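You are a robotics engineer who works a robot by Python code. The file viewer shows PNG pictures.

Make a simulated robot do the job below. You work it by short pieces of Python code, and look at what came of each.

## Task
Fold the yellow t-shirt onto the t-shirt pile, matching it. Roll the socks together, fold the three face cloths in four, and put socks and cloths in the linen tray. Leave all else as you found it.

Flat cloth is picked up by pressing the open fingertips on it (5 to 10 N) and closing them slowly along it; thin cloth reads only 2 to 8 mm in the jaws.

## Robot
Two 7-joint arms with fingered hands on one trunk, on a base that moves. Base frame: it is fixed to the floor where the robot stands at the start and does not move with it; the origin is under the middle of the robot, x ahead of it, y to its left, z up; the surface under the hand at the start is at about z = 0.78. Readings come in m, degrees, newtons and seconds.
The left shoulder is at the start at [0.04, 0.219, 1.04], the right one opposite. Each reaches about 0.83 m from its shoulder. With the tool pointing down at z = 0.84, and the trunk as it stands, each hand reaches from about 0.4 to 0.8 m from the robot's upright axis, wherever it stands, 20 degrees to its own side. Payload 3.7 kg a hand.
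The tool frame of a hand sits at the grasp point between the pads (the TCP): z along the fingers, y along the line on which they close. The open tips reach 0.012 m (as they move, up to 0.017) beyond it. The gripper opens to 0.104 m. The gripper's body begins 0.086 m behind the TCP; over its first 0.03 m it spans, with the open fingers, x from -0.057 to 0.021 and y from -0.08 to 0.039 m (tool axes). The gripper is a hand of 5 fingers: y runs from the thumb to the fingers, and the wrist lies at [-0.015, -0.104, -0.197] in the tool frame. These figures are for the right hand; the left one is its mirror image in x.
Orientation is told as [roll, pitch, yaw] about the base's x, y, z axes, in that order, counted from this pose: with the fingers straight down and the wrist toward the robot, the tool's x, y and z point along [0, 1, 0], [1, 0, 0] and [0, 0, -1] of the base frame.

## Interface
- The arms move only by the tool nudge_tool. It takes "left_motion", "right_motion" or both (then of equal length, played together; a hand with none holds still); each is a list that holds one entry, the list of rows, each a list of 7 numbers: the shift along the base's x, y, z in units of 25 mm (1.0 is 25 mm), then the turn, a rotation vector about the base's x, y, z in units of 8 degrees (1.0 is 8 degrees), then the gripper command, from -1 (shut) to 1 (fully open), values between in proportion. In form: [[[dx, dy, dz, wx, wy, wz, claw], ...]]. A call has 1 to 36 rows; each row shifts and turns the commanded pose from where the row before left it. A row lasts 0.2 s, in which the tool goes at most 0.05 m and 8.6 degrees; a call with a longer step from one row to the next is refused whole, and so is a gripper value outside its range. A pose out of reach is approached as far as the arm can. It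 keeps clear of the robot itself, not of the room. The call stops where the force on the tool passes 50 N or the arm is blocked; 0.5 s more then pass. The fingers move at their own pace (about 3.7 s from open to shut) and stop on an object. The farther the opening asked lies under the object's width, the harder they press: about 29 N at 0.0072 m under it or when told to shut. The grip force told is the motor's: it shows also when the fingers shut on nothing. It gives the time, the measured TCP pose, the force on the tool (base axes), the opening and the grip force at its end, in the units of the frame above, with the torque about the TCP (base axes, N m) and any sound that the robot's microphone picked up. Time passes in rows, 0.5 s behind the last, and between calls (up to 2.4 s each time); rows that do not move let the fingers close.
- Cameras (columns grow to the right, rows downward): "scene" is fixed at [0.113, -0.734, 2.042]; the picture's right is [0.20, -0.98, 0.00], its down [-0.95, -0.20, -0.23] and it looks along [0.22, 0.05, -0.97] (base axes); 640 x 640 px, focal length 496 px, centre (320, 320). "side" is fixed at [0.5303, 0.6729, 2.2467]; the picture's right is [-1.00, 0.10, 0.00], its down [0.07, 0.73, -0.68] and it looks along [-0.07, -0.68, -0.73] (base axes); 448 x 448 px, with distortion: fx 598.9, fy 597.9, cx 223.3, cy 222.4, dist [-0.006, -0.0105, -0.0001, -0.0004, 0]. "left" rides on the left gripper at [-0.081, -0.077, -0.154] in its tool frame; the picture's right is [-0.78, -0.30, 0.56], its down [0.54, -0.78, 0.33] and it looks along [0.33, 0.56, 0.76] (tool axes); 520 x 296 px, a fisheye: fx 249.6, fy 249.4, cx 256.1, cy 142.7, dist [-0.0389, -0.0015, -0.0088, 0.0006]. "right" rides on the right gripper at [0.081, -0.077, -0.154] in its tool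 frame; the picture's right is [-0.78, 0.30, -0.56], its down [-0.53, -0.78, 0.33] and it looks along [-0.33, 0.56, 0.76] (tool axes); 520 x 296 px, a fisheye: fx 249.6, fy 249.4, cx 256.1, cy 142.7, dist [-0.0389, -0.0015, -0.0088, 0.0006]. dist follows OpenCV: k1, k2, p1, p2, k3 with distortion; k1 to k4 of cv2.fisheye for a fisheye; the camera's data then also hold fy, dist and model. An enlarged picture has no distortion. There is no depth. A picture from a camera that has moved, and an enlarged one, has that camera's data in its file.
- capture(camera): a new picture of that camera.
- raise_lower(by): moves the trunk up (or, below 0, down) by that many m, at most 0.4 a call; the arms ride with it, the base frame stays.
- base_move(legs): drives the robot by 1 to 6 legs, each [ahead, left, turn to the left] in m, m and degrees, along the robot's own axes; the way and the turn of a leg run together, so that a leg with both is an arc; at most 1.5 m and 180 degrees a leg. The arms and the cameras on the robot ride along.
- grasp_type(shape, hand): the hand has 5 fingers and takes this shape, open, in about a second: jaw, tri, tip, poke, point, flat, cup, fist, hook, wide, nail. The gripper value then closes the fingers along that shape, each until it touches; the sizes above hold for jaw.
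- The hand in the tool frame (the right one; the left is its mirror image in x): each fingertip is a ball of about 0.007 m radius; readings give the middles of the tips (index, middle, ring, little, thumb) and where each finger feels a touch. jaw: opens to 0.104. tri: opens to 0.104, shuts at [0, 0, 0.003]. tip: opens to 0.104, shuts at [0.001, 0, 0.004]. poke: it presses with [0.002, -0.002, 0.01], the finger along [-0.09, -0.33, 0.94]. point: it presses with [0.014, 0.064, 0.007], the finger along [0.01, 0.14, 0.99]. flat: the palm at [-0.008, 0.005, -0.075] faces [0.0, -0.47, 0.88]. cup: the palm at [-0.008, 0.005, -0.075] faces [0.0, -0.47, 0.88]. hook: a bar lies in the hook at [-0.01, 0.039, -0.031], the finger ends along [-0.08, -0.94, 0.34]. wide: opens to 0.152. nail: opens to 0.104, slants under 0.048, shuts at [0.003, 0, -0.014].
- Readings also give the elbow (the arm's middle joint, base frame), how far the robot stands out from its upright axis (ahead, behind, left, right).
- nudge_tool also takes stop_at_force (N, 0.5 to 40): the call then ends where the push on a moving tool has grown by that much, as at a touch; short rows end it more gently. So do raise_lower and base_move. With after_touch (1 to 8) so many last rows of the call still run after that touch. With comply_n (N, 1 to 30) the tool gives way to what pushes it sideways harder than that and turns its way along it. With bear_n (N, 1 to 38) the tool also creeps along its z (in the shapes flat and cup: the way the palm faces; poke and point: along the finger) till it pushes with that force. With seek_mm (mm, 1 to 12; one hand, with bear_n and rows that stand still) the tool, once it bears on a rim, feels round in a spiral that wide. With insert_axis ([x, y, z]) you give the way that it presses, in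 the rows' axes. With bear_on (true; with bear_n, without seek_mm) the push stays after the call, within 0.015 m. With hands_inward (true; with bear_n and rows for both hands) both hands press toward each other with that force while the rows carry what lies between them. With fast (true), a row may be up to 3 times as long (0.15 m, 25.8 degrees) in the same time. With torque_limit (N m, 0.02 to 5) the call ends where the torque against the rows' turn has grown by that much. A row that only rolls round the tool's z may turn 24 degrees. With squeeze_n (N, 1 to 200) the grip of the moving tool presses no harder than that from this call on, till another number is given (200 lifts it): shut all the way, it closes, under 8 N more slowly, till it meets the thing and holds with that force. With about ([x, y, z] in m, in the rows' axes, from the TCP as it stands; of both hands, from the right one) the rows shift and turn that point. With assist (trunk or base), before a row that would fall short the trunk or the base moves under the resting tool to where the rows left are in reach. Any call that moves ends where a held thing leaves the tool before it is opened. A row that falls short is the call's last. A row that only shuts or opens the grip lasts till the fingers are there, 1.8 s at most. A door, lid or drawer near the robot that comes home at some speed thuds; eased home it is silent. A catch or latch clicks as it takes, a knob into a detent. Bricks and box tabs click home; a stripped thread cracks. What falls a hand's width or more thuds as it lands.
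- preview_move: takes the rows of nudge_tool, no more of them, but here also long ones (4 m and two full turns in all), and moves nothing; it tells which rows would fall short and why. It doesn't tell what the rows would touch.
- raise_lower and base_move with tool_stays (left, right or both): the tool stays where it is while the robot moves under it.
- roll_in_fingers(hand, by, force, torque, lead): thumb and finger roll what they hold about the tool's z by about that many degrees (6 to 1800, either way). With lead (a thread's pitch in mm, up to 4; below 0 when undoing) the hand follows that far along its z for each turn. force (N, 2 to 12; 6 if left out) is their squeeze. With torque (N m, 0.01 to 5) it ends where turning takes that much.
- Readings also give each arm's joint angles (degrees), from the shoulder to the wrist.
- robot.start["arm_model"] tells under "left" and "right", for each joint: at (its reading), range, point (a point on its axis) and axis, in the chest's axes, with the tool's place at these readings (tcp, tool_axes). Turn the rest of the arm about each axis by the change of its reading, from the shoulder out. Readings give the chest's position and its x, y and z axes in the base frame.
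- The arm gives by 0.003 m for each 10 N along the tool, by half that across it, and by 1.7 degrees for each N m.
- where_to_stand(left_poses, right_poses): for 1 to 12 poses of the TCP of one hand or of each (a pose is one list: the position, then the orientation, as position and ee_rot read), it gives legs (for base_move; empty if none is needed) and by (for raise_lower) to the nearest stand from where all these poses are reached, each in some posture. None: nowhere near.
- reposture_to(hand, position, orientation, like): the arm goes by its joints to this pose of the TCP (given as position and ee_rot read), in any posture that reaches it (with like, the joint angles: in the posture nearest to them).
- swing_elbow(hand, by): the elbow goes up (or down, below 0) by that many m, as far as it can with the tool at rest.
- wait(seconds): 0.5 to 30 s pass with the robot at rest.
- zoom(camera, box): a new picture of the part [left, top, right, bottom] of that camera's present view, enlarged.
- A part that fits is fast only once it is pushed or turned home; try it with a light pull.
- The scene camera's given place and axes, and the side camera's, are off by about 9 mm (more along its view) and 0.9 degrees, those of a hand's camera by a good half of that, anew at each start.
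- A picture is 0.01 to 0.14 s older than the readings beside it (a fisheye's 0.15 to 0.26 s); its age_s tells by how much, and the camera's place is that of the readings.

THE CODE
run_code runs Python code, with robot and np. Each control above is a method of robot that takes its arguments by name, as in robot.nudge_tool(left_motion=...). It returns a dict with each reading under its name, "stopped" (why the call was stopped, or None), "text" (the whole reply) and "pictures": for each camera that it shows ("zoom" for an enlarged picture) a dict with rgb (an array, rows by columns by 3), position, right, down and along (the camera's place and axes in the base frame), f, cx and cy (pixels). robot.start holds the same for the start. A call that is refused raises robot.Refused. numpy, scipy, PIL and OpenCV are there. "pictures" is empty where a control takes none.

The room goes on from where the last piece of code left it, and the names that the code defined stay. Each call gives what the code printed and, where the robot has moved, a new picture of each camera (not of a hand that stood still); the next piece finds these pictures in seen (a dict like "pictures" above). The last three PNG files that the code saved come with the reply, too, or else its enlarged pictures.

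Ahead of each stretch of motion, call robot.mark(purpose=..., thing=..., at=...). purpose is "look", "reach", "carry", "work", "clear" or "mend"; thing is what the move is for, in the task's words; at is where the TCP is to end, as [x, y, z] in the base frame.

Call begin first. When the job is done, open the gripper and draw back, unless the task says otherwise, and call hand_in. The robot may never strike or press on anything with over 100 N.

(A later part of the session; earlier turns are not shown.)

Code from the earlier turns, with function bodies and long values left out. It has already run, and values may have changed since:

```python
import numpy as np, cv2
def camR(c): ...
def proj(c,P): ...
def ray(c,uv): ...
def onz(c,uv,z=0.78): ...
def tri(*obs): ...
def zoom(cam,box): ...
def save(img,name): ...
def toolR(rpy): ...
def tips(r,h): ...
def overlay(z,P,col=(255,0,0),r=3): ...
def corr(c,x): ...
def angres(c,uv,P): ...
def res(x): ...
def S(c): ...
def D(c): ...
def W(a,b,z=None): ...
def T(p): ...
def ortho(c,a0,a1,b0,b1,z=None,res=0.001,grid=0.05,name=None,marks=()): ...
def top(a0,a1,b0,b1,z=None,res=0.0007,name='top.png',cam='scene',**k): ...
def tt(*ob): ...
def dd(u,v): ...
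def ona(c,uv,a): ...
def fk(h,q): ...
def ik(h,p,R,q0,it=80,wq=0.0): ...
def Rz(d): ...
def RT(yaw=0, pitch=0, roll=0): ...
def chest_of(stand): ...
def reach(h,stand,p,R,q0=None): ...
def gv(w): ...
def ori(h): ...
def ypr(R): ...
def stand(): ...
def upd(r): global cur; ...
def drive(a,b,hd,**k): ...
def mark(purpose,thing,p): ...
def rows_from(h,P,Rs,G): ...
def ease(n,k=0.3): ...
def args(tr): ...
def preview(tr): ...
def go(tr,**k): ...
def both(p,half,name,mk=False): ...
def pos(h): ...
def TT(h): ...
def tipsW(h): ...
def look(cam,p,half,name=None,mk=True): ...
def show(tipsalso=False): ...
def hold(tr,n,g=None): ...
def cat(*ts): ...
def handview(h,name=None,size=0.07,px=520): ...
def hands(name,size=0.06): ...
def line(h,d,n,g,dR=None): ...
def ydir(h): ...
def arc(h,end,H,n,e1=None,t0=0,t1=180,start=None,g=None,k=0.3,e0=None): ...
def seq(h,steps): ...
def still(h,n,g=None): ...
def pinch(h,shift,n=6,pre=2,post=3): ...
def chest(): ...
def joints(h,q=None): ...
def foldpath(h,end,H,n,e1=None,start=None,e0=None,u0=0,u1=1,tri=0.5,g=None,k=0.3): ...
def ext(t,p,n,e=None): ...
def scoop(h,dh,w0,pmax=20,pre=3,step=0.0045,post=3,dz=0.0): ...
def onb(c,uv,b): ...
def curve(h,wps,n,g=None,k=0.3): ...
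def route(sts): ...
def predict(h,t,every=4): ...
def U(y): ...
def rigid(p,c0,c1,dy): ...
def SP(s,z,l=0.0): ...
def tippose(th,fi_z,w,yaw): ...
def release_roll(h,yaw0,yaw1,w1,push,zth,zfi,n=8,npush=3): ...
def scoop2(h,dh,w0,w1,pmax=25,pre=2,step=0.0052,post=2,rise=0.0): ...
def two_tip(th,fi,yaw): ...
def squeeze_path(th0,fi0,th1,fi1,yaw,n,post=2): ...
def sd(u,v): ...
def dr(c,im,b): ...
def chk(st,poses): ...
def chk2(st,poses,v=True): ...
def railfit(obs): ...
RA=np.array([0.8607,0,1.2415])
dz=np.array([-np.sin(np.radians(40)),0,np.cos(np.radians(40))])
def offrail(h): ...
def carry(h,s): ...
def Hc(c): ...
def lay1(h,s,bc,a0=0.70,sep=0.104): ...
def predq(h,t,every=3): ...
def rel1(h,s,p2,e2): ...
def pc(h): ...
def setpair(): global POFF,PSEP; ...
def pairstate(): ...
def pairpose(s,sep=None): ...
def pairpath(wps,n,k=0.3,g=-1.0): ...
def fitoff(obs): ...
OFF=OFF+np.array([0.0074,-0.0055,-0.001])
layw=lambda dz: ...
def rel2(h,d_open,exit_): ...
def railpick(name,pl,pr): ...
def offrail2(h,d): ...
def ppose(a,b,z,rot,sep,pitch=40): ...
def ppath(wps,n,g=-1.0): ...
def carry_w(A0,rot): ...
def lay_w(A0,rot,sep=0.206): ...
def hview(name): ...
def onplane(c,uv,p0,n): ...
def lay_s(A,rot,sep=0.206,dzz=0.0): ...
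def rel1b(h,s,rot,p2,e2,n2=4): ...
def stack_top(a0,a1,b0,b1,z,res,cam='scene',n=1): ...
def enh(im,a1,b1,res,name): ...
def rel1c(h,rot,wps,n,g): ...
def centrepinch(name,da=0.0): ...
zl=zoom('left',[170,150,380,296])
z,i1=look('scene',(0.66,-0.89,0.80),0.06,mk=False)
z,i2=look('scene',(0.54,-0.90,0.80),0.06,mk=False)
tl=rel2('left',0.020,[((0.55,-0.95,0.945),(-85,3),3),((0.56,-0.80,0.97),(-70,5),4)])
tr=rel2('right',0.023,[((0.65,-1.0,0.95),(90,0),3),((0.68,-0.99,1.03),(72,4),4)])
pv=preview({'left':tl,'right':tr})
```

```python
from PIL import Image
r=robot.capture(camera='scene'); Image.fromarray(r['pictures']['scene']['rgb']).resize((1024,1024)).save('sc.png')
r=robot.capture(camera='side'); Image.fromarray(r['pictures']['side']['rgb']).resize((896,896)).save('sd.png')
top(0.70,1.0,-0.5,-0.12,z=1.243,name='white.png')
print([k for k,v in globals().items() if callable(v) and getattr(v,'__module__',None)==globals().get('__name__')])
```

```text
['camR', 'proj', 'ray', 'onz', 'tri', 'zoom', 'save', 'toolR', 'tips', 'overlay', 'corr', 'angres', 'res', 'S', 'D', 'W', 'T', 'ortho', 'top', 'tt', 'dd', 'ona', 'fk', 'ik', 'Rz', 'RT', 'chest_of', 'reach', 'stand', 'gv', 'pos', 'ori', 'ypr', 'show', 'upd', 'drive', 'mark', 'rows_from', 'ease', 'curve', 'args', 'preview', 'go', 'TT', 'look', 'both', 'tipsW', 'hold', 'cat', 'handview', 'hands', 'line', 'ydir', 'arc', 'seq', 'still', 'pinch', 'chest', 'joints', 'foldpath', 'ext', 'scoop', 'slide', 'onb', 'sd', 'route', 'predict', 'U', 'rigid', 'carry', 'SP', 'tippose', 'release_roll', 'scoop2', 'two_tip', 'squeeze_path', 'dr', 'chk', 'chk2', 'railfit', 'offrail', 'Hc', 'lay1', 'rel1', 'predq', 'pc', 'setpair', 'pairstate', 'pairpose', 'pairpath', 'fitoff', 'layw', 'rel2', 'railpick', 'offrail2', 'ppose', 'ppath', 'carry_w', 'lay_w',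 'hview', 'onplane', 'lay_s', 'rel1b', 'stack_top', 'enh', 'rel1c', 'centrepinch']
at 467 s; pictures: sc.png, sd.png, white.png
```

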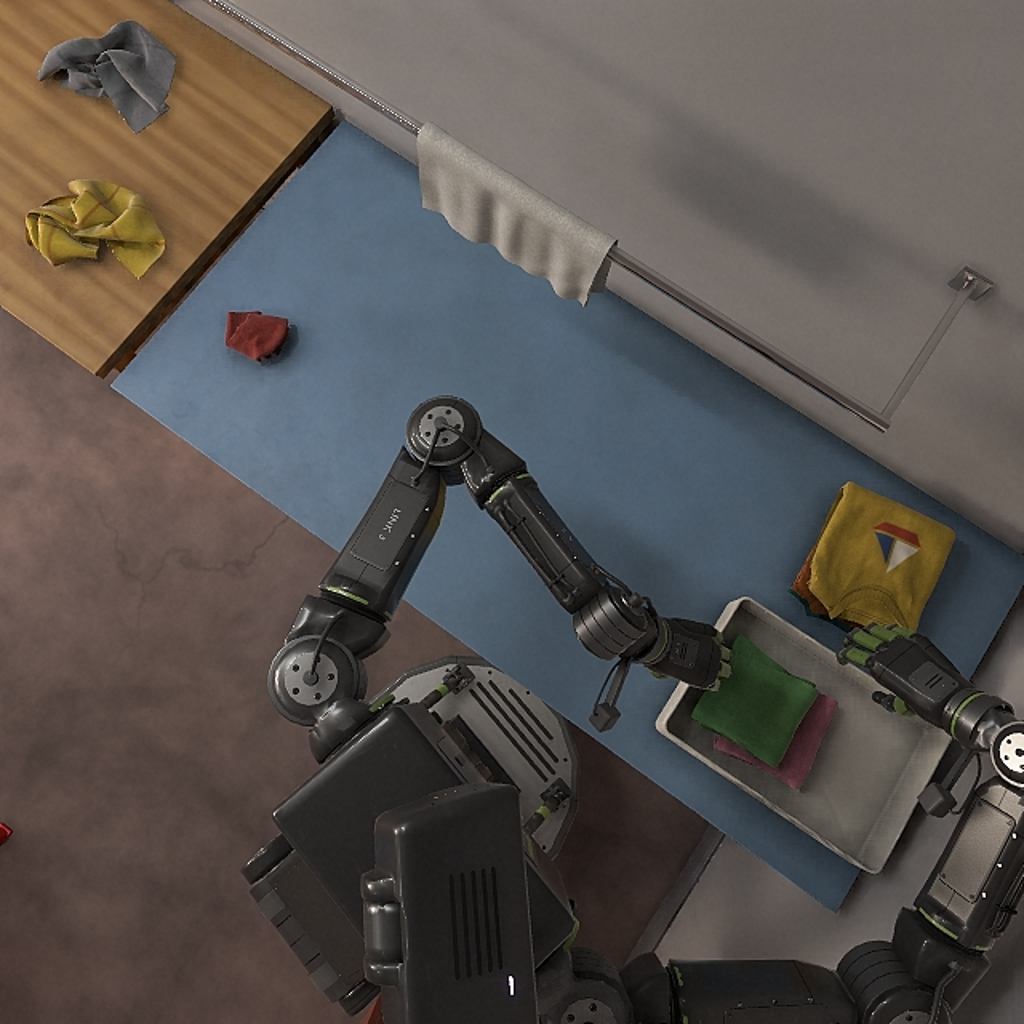

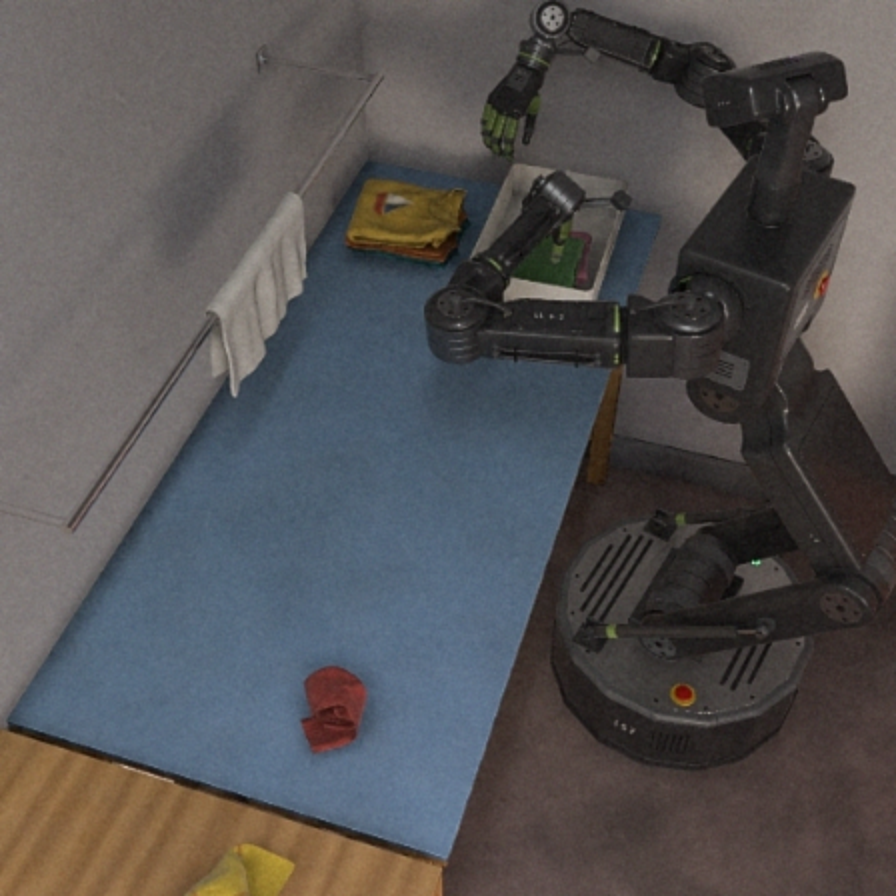

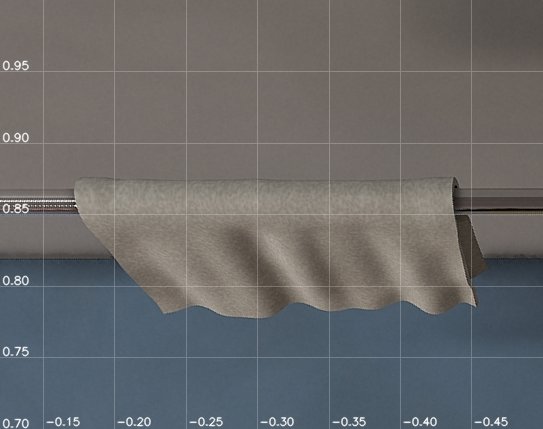

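```python
top(0.46,0.76,-1.22,-0.80,z=0.815,res=0.0005,name='tray.png')
both(np.array([0.6,-0.95,0.81]),0.14,'tray2.png')
hview('hv.png')
```

```text
at 467 s; pictures: tray.png, tray2.png, hv.png
```

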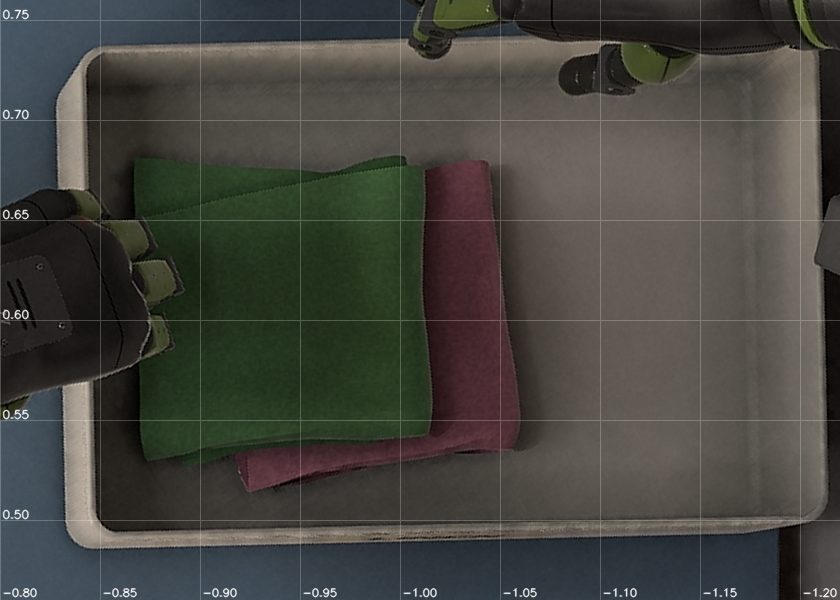

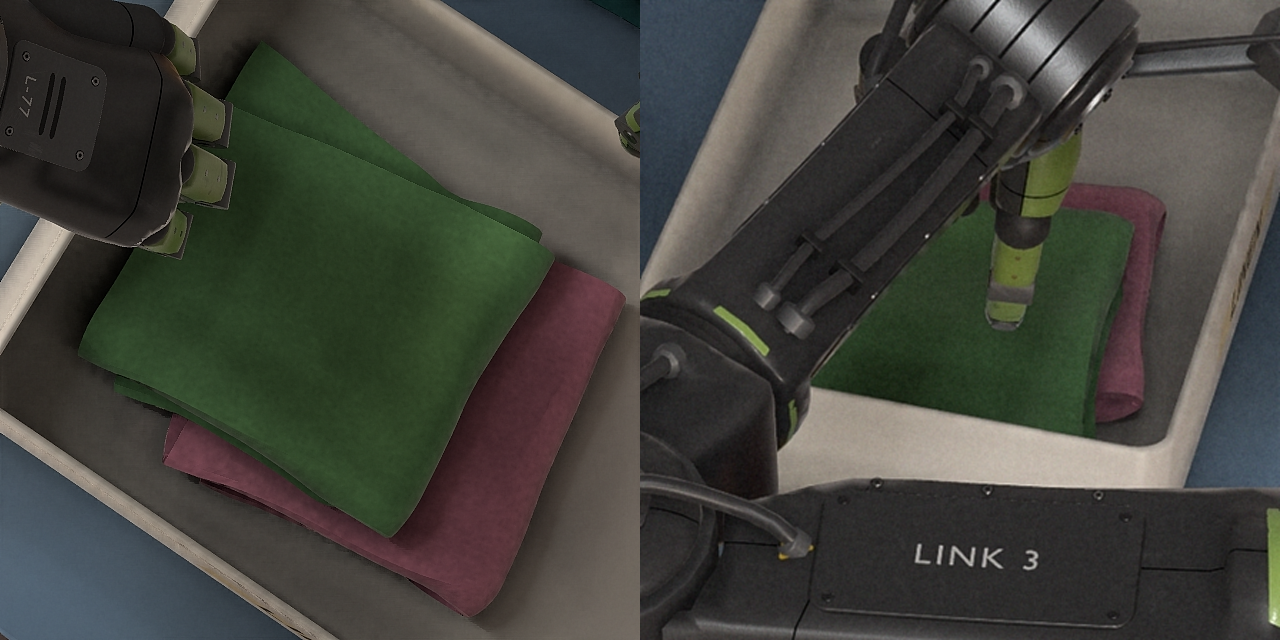

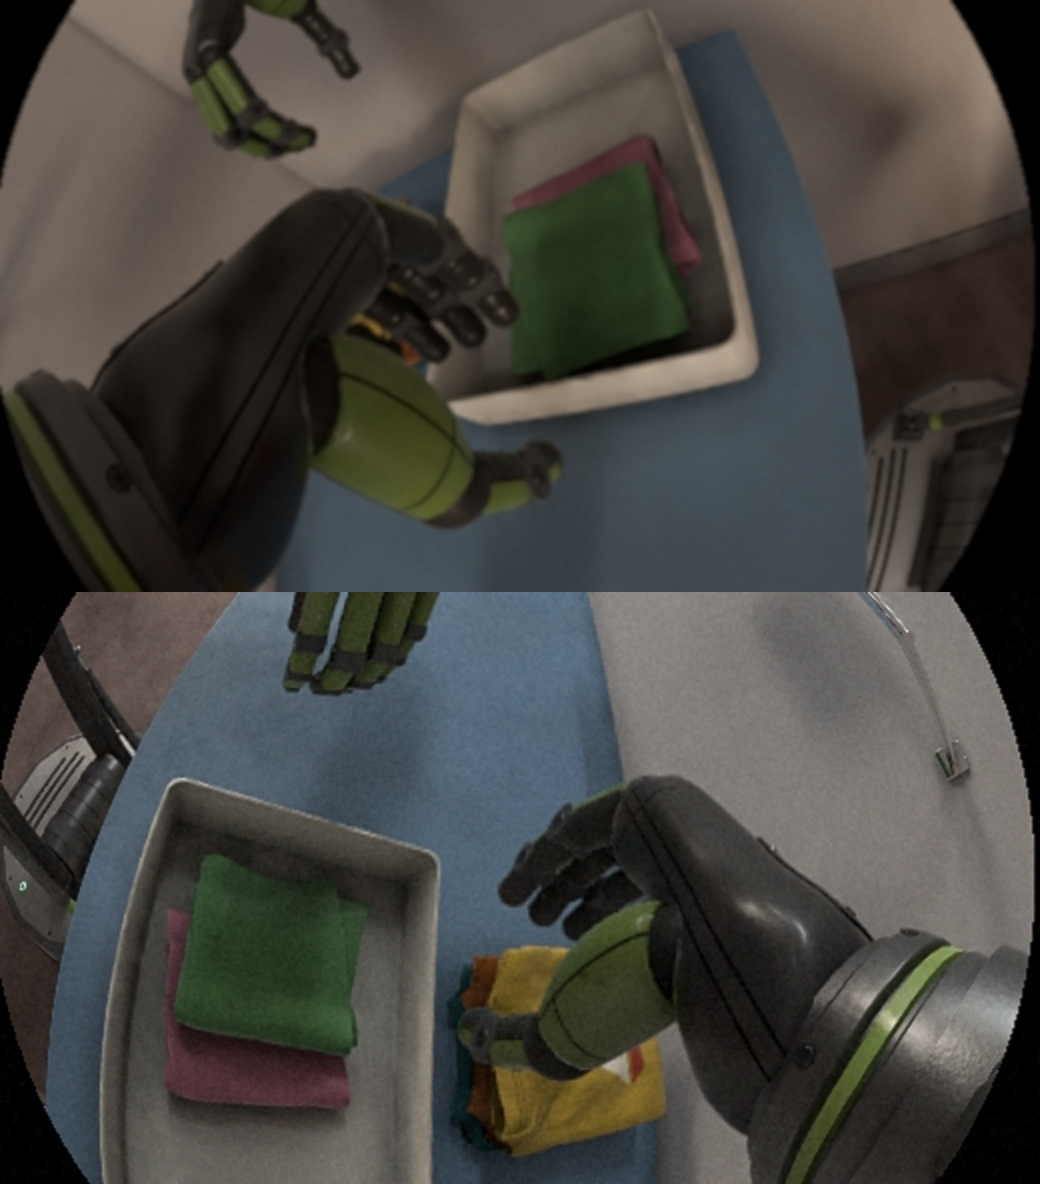

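```python
bc=-0.311
legs=route([(0.14,-0.315,0)]); print(legs)
mark('reach','white face cloth',(0.828,bc-0.10,1.277))
r=upd(robot.base_move(legs=legs)); show(True)
pl_,pr_=pos('left'),pos('right')
cl=both(pl_,0.09,'l.png',True); cr=both(pr_,0.09,'r.png',True)
```

```text
[[-0.10162696122244214, 0.32836346584703663, 13.700000000000003]]
left p [ 0.5226 -0.3753  0.9703] ypr [-56.4   5.3  -0.2] F [ 0.4  0.2 -0.1] w 0.0466 gf 0.0 el [0.46 0.03 1.12] q [ 86  27 -81 122  63 -65  44]
   tips [[-0.0057, 0.0298, 0.0039], [0.0105, 0.0313, 0.0039], [0.0284, 0.0314, -0.0006], [0.0431, 0.0328, -0.0111], [-0.0003, -0.0318, 0.0028]]
right p [ 0.6859 -0.5292  1.0305] ypr [85.5  3.8 -0.1] F [0.3 0.  0.3] w 0.046 gf 0.1 el [ 0.41 -0.74  1.14] q [ 89  43 -70  69 117 -86 -58]
   tips [[0.0057, 0.0305, 0.0042], [-0.0105, 0.0303, 0.0041], [-0.0278, 0.0298, 0.0007], [-0.0421, 0.0335, -0.0119], [0.0004, -0.0305, 0.0029]]
stand [ 0.1307 -0.3188 -0.1     1.137 ] t 469.9
at 470 s; pictures: scene, right, left, side, l.png, r.png
```

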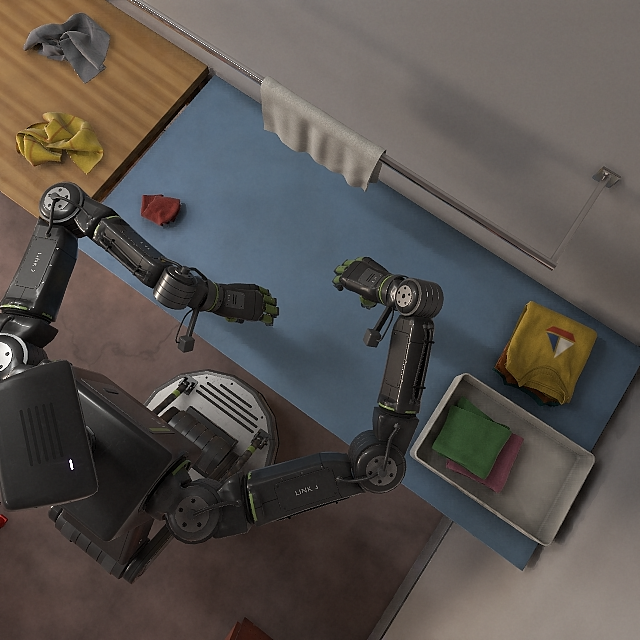

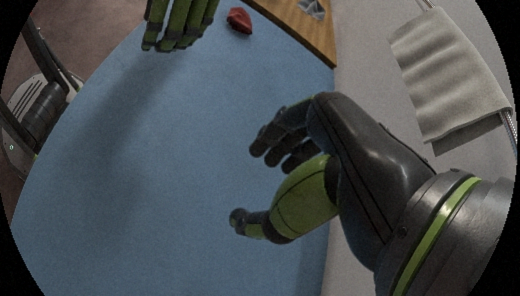

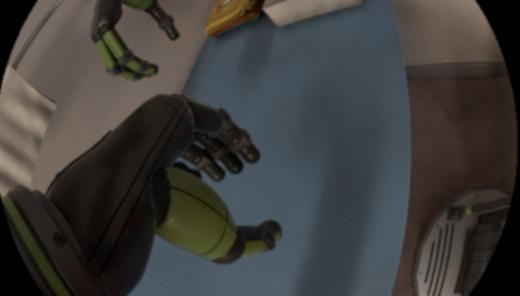

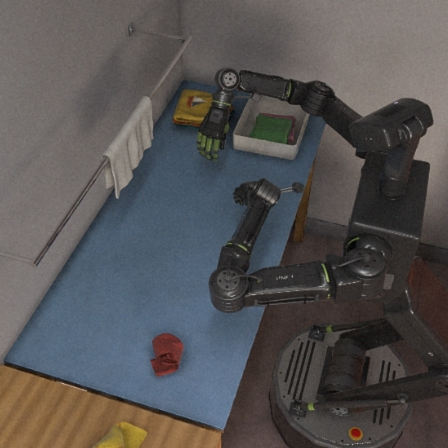

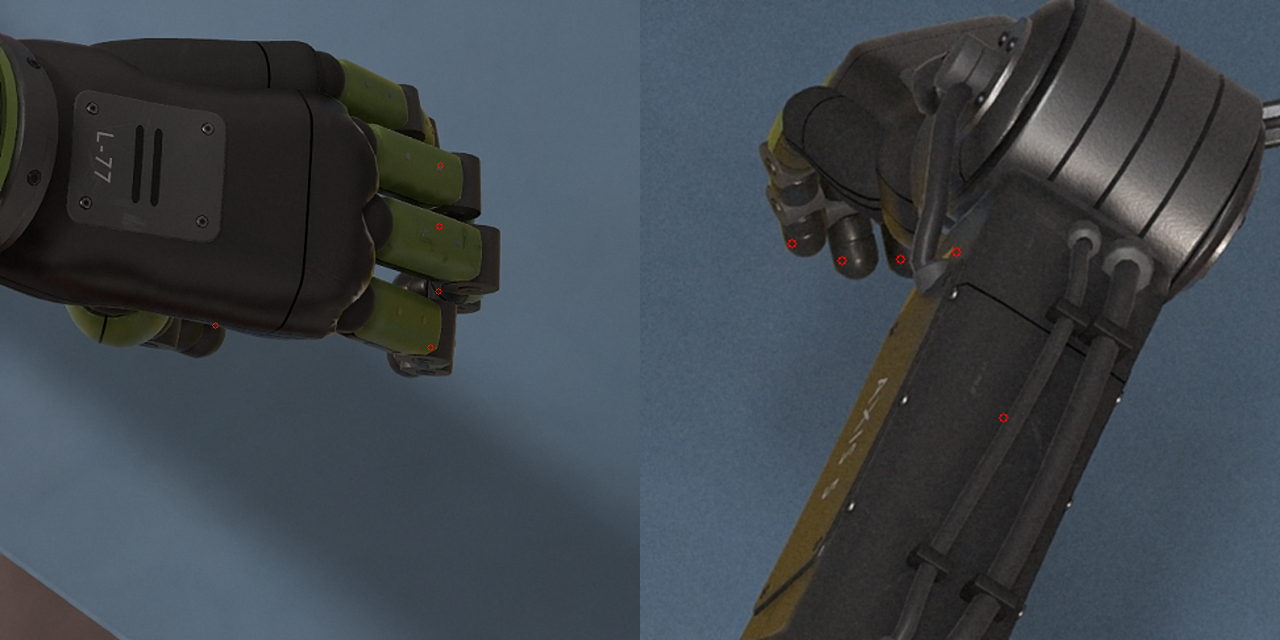

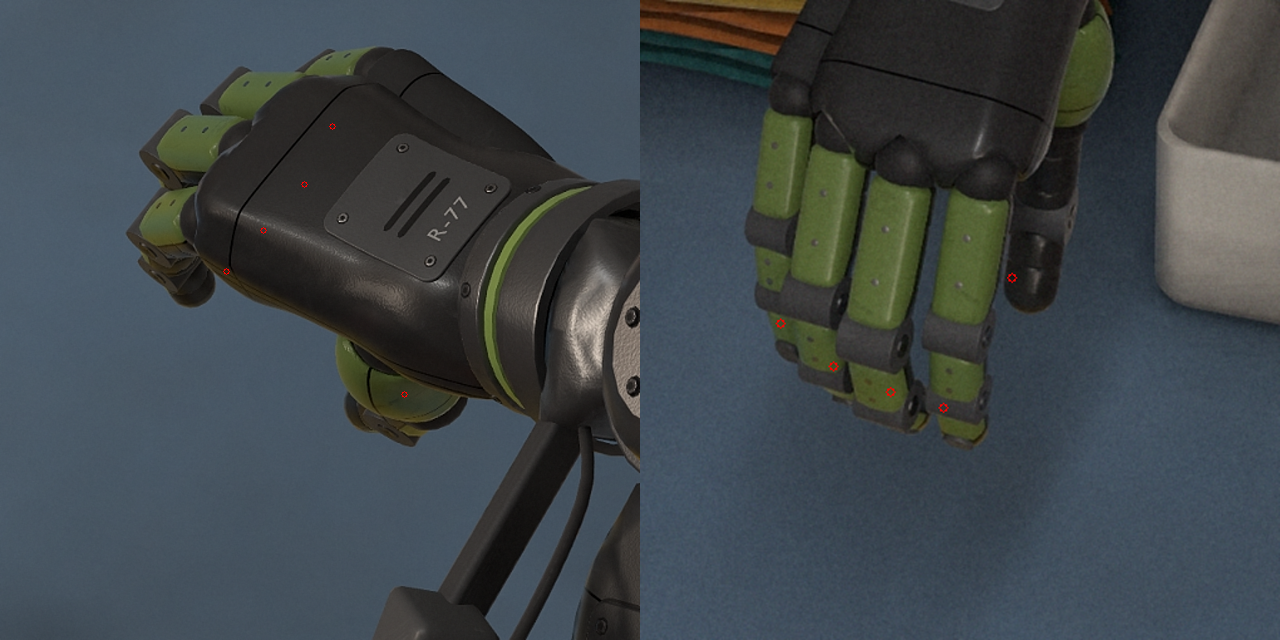

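```python
def nat(c,uv): 
    h_,w_=c['rgb'].shape[:2]; return (uv[0]*w_/640,uv[1]*h_/640)
tl_,tr_=TT('left'),TT('right')
print(fitoff([(cr[0],tr_[4],nat(cr[0],(367,412))),(cr[1],tr_[4],nat(cr[1],(393,290))),(cr[0],tr_[0],nat(cr[0],(192,284)))]))
print(fitoff([(cl[0],tl_[4],nat(cl[0],(203,337))),(cl[1],tl_[2],nat(cl[1],(212,260))),(cl[0],tl_[0],nat(cl[0],(410,355)))]))
L_,R_=hview('hv.png')
both(np.array([0.85,-0.311,1.18]),0.2,'w2.png')
```

```text
(array([-0.0094,  0.0056,  0.0015]), array([ 0.0008, -0.0012,  0.0011,  0.0006, -0.0001,  0.0002,  0.0005]))
(array([-0.0047,  0.0013,  0.0022]), array([-0.0009, -0.0011,  0.0009,  0.0005,  0.0015,  0.0003,  0.0006]))
at 470 s; pictures: hv.png, w2.png
```

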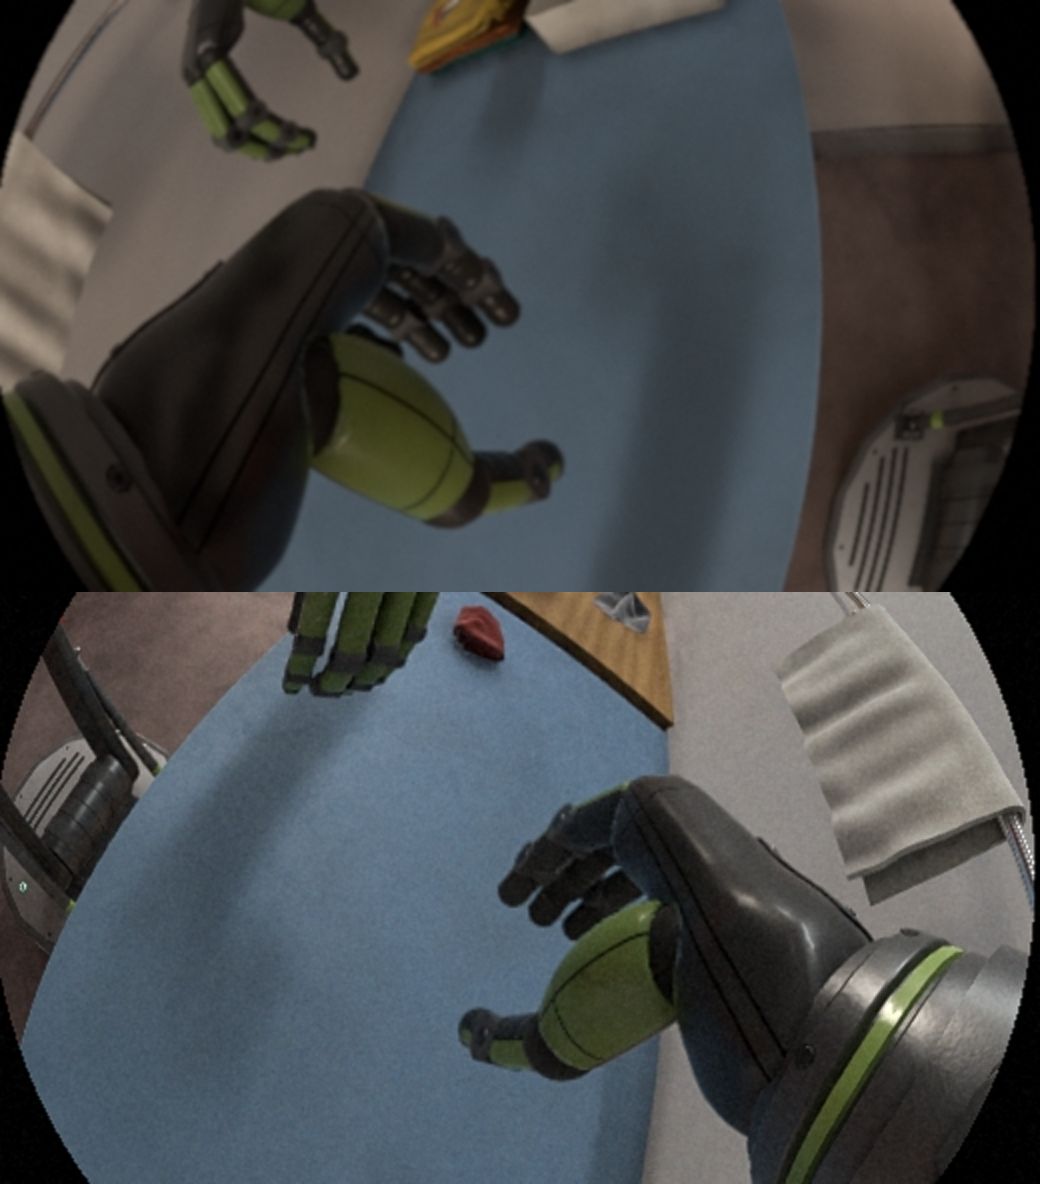

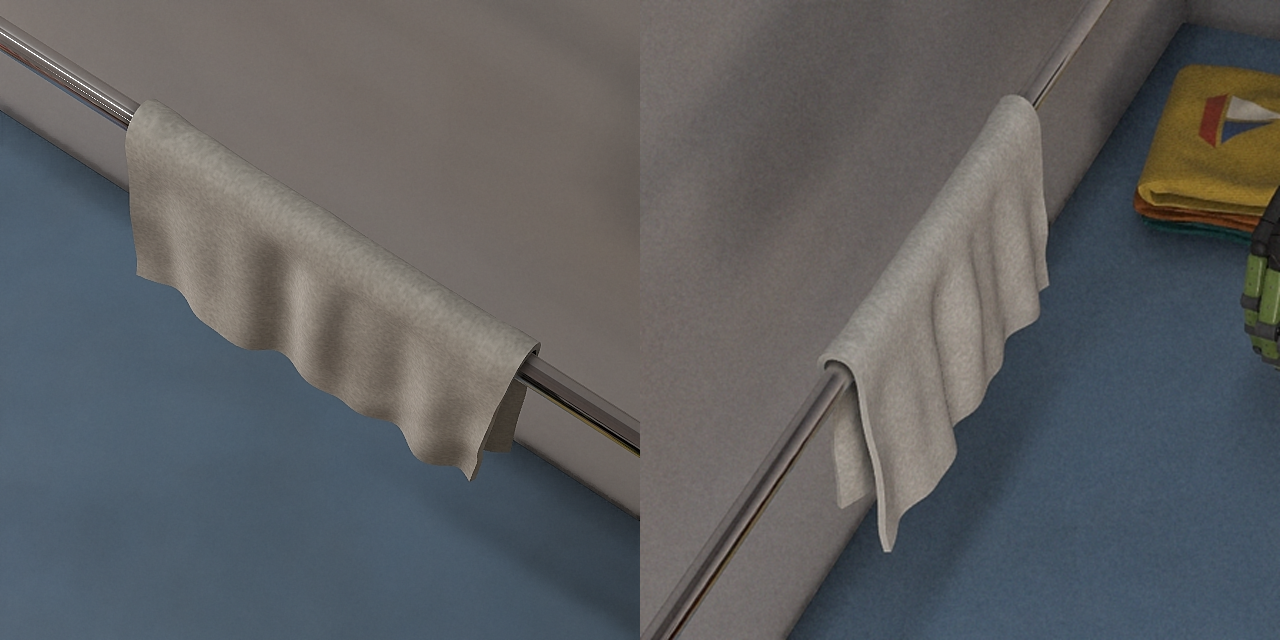

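```python
OFF=np.array([0.0024,0.0005,0.0])
bl,br=bc+0.10,bc-0.10
tl=curve('left',[((0.62,-0.27,1.09),(-30,22)),((0.70,bl-0.005,1.20),(-10,36)),((0.77,bl,1.285),(-4,40)),((0.828,bl,1.277),(-4,40))],20)
tr=curve('right',[((0.685,-0.48,1.11),(48,18)),((0.71,br-0.015,1.21),(16,34)),((0.77,br,1.285),(5,40)),((0.828,br,1.277),(4,40))],20)
predq('left',tl,4); predq('right',tr,4)
pv=preview({'left':tl,'right':tr})
if 'every row is in reach' in pv['text']:
    mark('reach','white face cloth',(0.828,br,1.277))
    r=go({'left':tl,'right':tr}); show(True)
    cl=both(pos('left')+[0.02,0,-0.02],0.07,'l.png',True); cr=both(pos('right')+[0.02,0,-0.02],0.07,'r.png',True); L_,R_=hview('hv.png')
```

```text
l 3 [ 0.551 -0.333  1.009] [ 87.  34. -77. 124.  61. -66.  47.] [0.45 0.07 1.13] 0.000
l 7 [ 0.615 -0.274  1.084] [ 91.  42. -72. 123.  55. -69.  55.] [0.43 0.1  1.15] 0.000
l 11 [ 0.679 -0.223  1.171] [ 97.  42. -69. 117.  44. -75.  62.] [0.42 0.1  1.17] 0.000
l 15 [ 0.757 -0.211  1.281] [106.  31. -69.  93.  41. -75.  56.] [0.45 0.05 1.22] 0.000
l 19 [ 0.828 -0.211  1.277] [105.  24. -70.  75.  40. -65.  50.] [0.46 0.02 1.22] 0.000
r 3 [ 0.68  -0.509  1.059] [ 89.  49. -70.  79. 115. -74. -40.] [ 0.4  -0.76  1.14] 0.000
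r 7 [ 0.686 -0.475  1.118] [ 95.  55. -73.  98.  96. -54.   0.] [ 0.37 -0.78  1.16] 0.000
r 11 [ 0.703 -0.433  1.19 ] [105.  48. -76. 108.  59. -59.  49.] [ 0.39 -0.75  1.2 ] 0.000
r 15 [ 0.761 -0.411  1.283] [112.  32. -77.  92.  46. -69.  59.] [ 0.43 -0.68  1.25] 0.000
r 19 [ 0.828 -0.411  1.277] [110.  25. -79.  75.  44. -61.  54.] [ 0.45 -0.65  1.24] 0.000
every row is in reach
left fingertips at the last pose, as now bent (base frame): [[0.694, -0.54, 1.293], [0.702, -0.526, 1.294], [0.708, -0.509, 1.297], [0.709, -0.493, 1.307], [0.654, -0.513, 1.255]]
right fingertips at the last pose, as now bent (base frame): [[0.62, -0.71, 1.293], [0.615, -0.726, 1.293], [0.607, -0.741, 1.296], [0.597, -0.753, 1.307], [0.574, -0.7, 1.255]]
left p [ 0.8292 -0.213   1.2768] ypr [-4.3 39.9  0.2] F [1.6 1.8 0.1] w 0.0466 gf 0.1 el [0.46 0.02 1.22] q [104  24 -69  76  40 -65  49]
   tips [[-0.0057, 0.0298, 0.0039], [0.0105, 0.0313, 0.0039], [0.0284, 0.0314, -0.0006], [0.0431, 0.0328, -0.0111], [-0.0003, -0.0318, 0.0028]]
right p [ 0.8292 -0.4129  1.2766] ypr [ 3.8 39.8  0.1] F [3.1 0.1 1.2] w 0.046 gf 0.1 el [ 0.45 -0.65  1.24] q [109  25 -77  75  44 -62  54]
   tips [[0.0057, 0.0305, 0.0042], [-0.0105, 0.0303, 0.0041], [-0.0278, 0.0298, 0.0007], [-0.0421, 0.0335, -0.0119], [0.0004, -0.0305, 0.0029]]
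stand [ 0.1307 -0.3188 -0.1     1.1382] t 475.0
at 475 s; pictures: scene, right, left, side, l.png, r.png, hv.png
```

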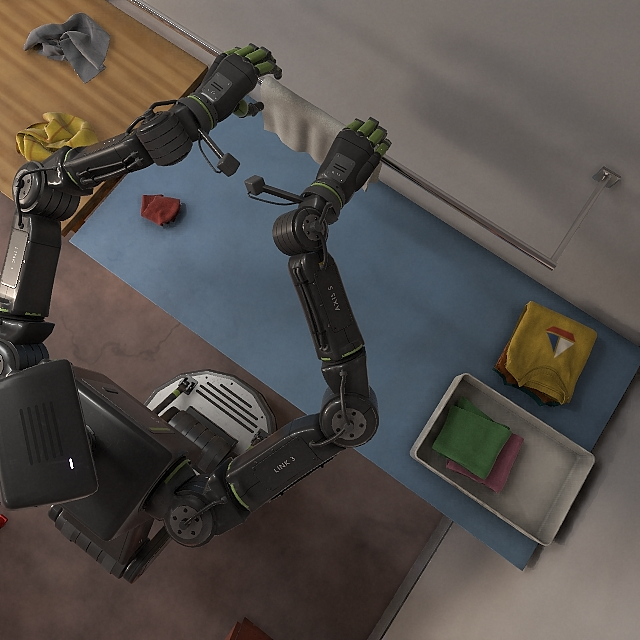

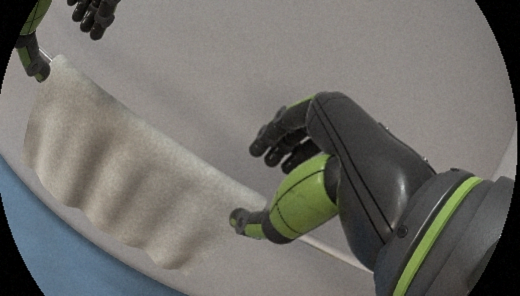

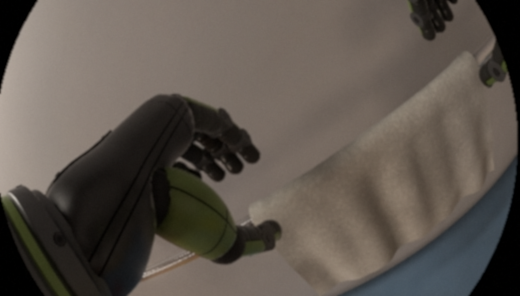

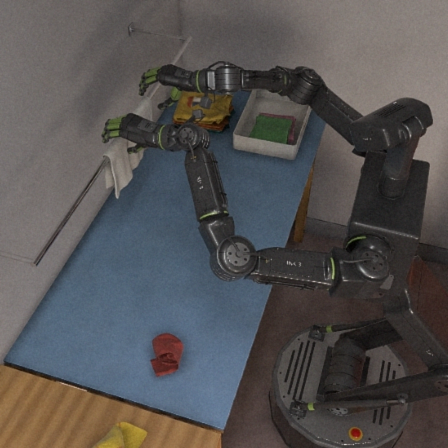

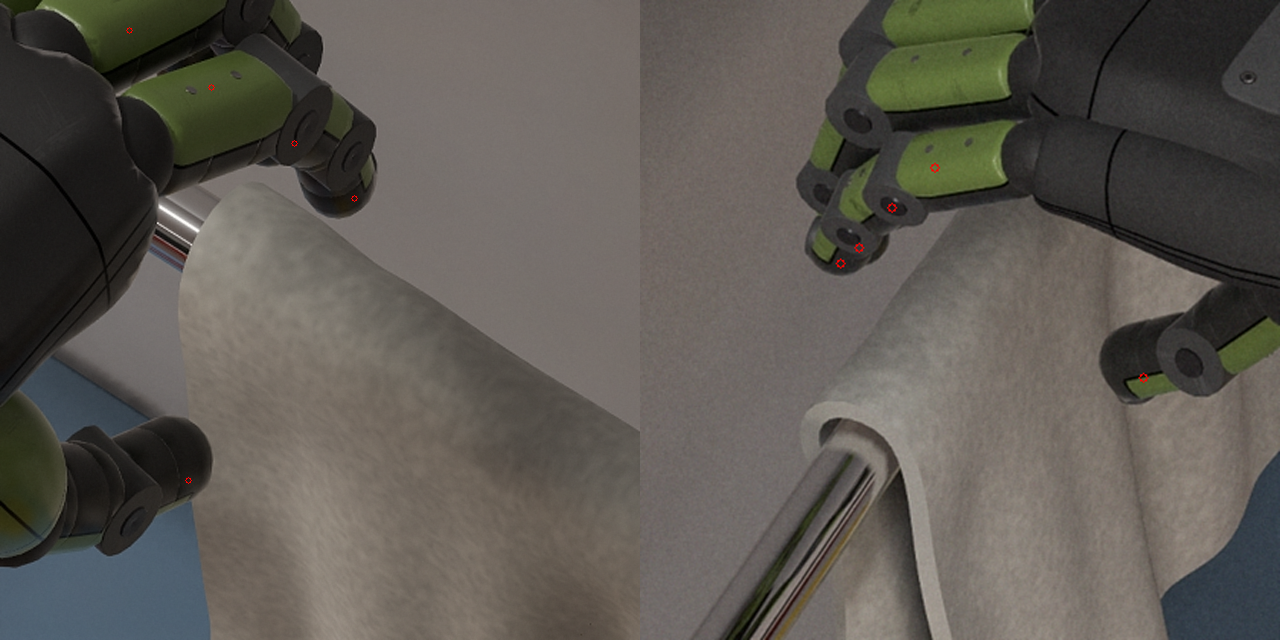

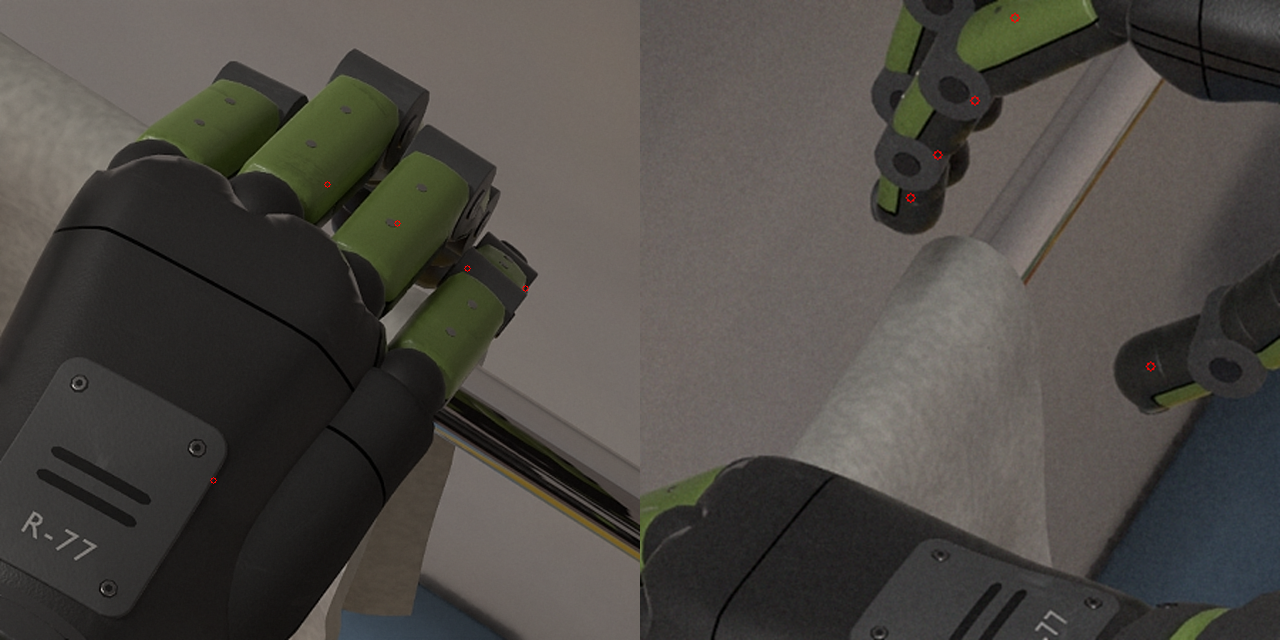

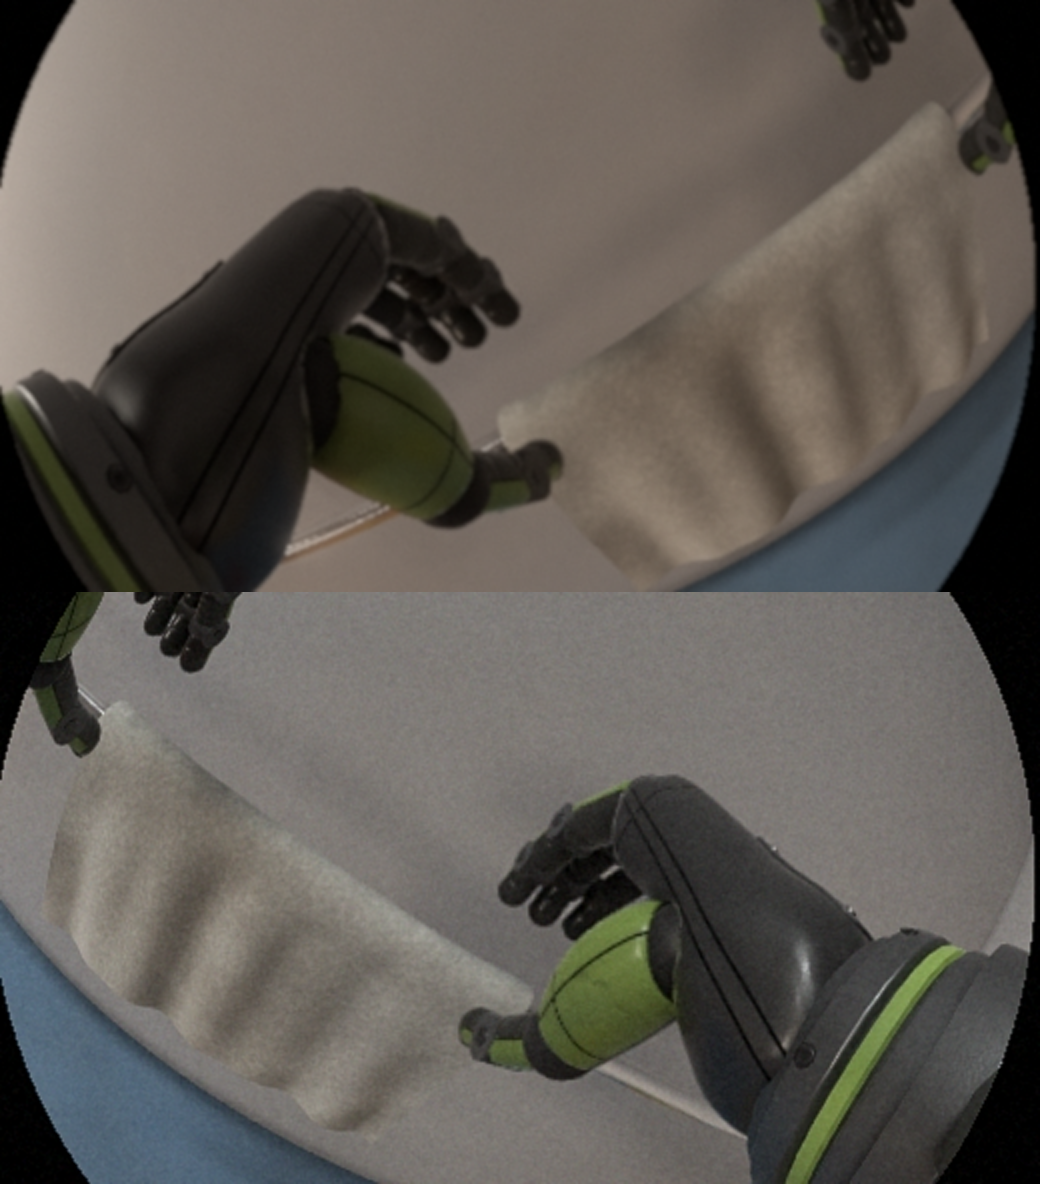

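```python
tl_,tr_=TT('left'),TT('right')
ol=fitoff([(cl[0],tl_[4],nat(cl[0],(177,455))),(cl[0],tl_[0],nat(cl[0],(340,182))),(cl[1],tl_[4],nat(cl[1],(1137-640,362))),(cl[1],tl_[3],nat(cl[1],(838-640,244)))]); print(ol)
print(fitoff([(cr[1],tr_[4],nat(cr[1],(1152-640,372))),(cr[1],tr_[0],nat(cr[1],(908-640,202)))]))
print(railfit([(cl[0],nat(cl[0],(176,226))),(cl[1],nat(cl[1],(780-640,560)))]))
print(railfit([(cr[0],nat(cr[0],(600,482))),(cr[1],nat(cr[1],(1078-640,150)))]))
print(dz, tl_, tr_)
# where the rail's axis falls in the hand pictures
for c,h in((L_,'left'),(R_,'right')):
    P=[W(0.8607,b,1.243) for b in np.linspace(-0.6,0.0,41)]
    try:
        im=overlay(c,np.vstack([P,tipsW(h)]))
        save(cv2.resize(im,(1300,740),interpolation=cv2.INTER_CUBIC),h+'.png')
    except Exception as e: print(e)
```

```text
(array([-0.0008,  0.0016,  0.0055]), array([-0.0001,  0.0011,  0.0006, -0.0013,  0.0007,  0.0002, -0.0004,  0.0006,  0.0017]))
(array([-0.0009,  0.0022,  0.0003]), array([-0.0004, -0.0001,  0.0004,  0.0002,  0.0001]))
(array([0.8192, 1.3102]), array([-0., -0.]))
(array([0.8692, 1.2284]), array([0., 0.]))
[-0.6428  0.      0.766 ] [[ 0.8541 -0.2206  1.2929]
 [ 0.8564 -0.2045  1.2939]
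 [ 0.8549 -0.1865  1.2975]
 [ 0.8503 -0.1714  1.3065]
 [ 0.8066 -0.2116  1.2543]] [[ 0.8549 -0.4055  1.2929]
 [ 0.8558 -0.4217  1.2928]
 [ 0.8544 -0.4391  1.2951]
 [ 0.8501 -0.4538  1.3071]
 [ 0.8076 -0.414   1.2548]]
at 475 s; pictures: left.png, right.png
```

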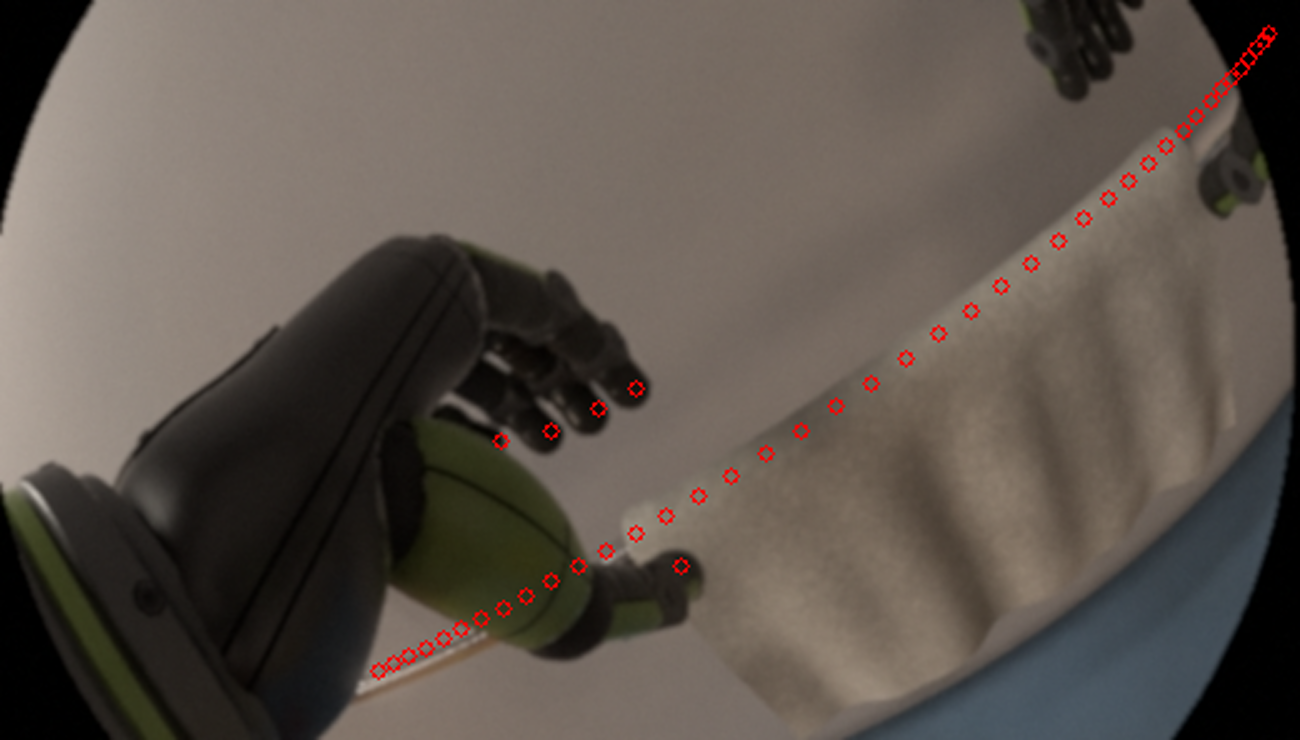

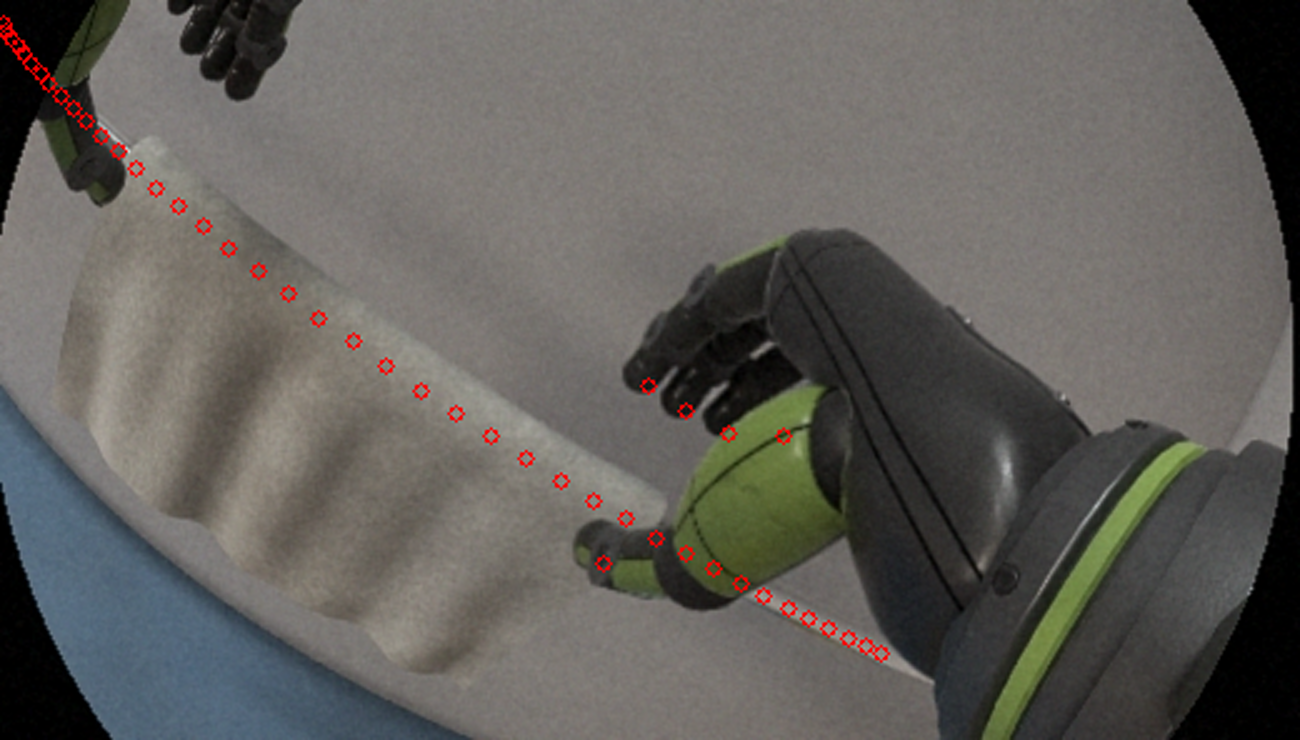

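```python
def tri2(c1,u1,c2,u2):
    o1,d1=np.array(c1['position']),ray(c1,nat(c1,u1)); o2,d2=np.array(c2['position']),ray(c2,nat(c2,u2))
    t=np.linalg.lstsq(np.c_[d1,-d2],o2-o1,rcond=None)[0]; p,q=o1+t[0]*d1,o2+t[1]*d2
    return T((p+q)/2).round(4),np.linalg.norm(p-q).round(4)
print(tri2(cl[0],(205,240),cl[1],(852-640,450)))
print('thumb',tri2(cl[0],(177,455),cl[1],(1137-640,362)))
# rail cross-section drawn at the cloth's two ends
ims=[]
for c,b in((cl[0],-0.180),(cl[1],-0.180),(cr[1],-0.442)):
    P=[W(0.8607+0.0135*np.cos(t),b,1.243+0.0135*np.sin(t)) for t in np.linspace(0,2*np.pi,13)]+[W(0.8607,b,1.243)]
    ims.append(cv2.resize(overlay(c,np.array(P)),(600,600)))
save(np.hstack(ims),'ends.png')
```

```text
(array([ 0.8582, -0.177 ,  1.2473]), np.float64(0.0036))
thumb (array([ 0.8066, -0.2096,  1.2601]), np.float64(0.0001))
at 475 s; pictures: ends.png
```

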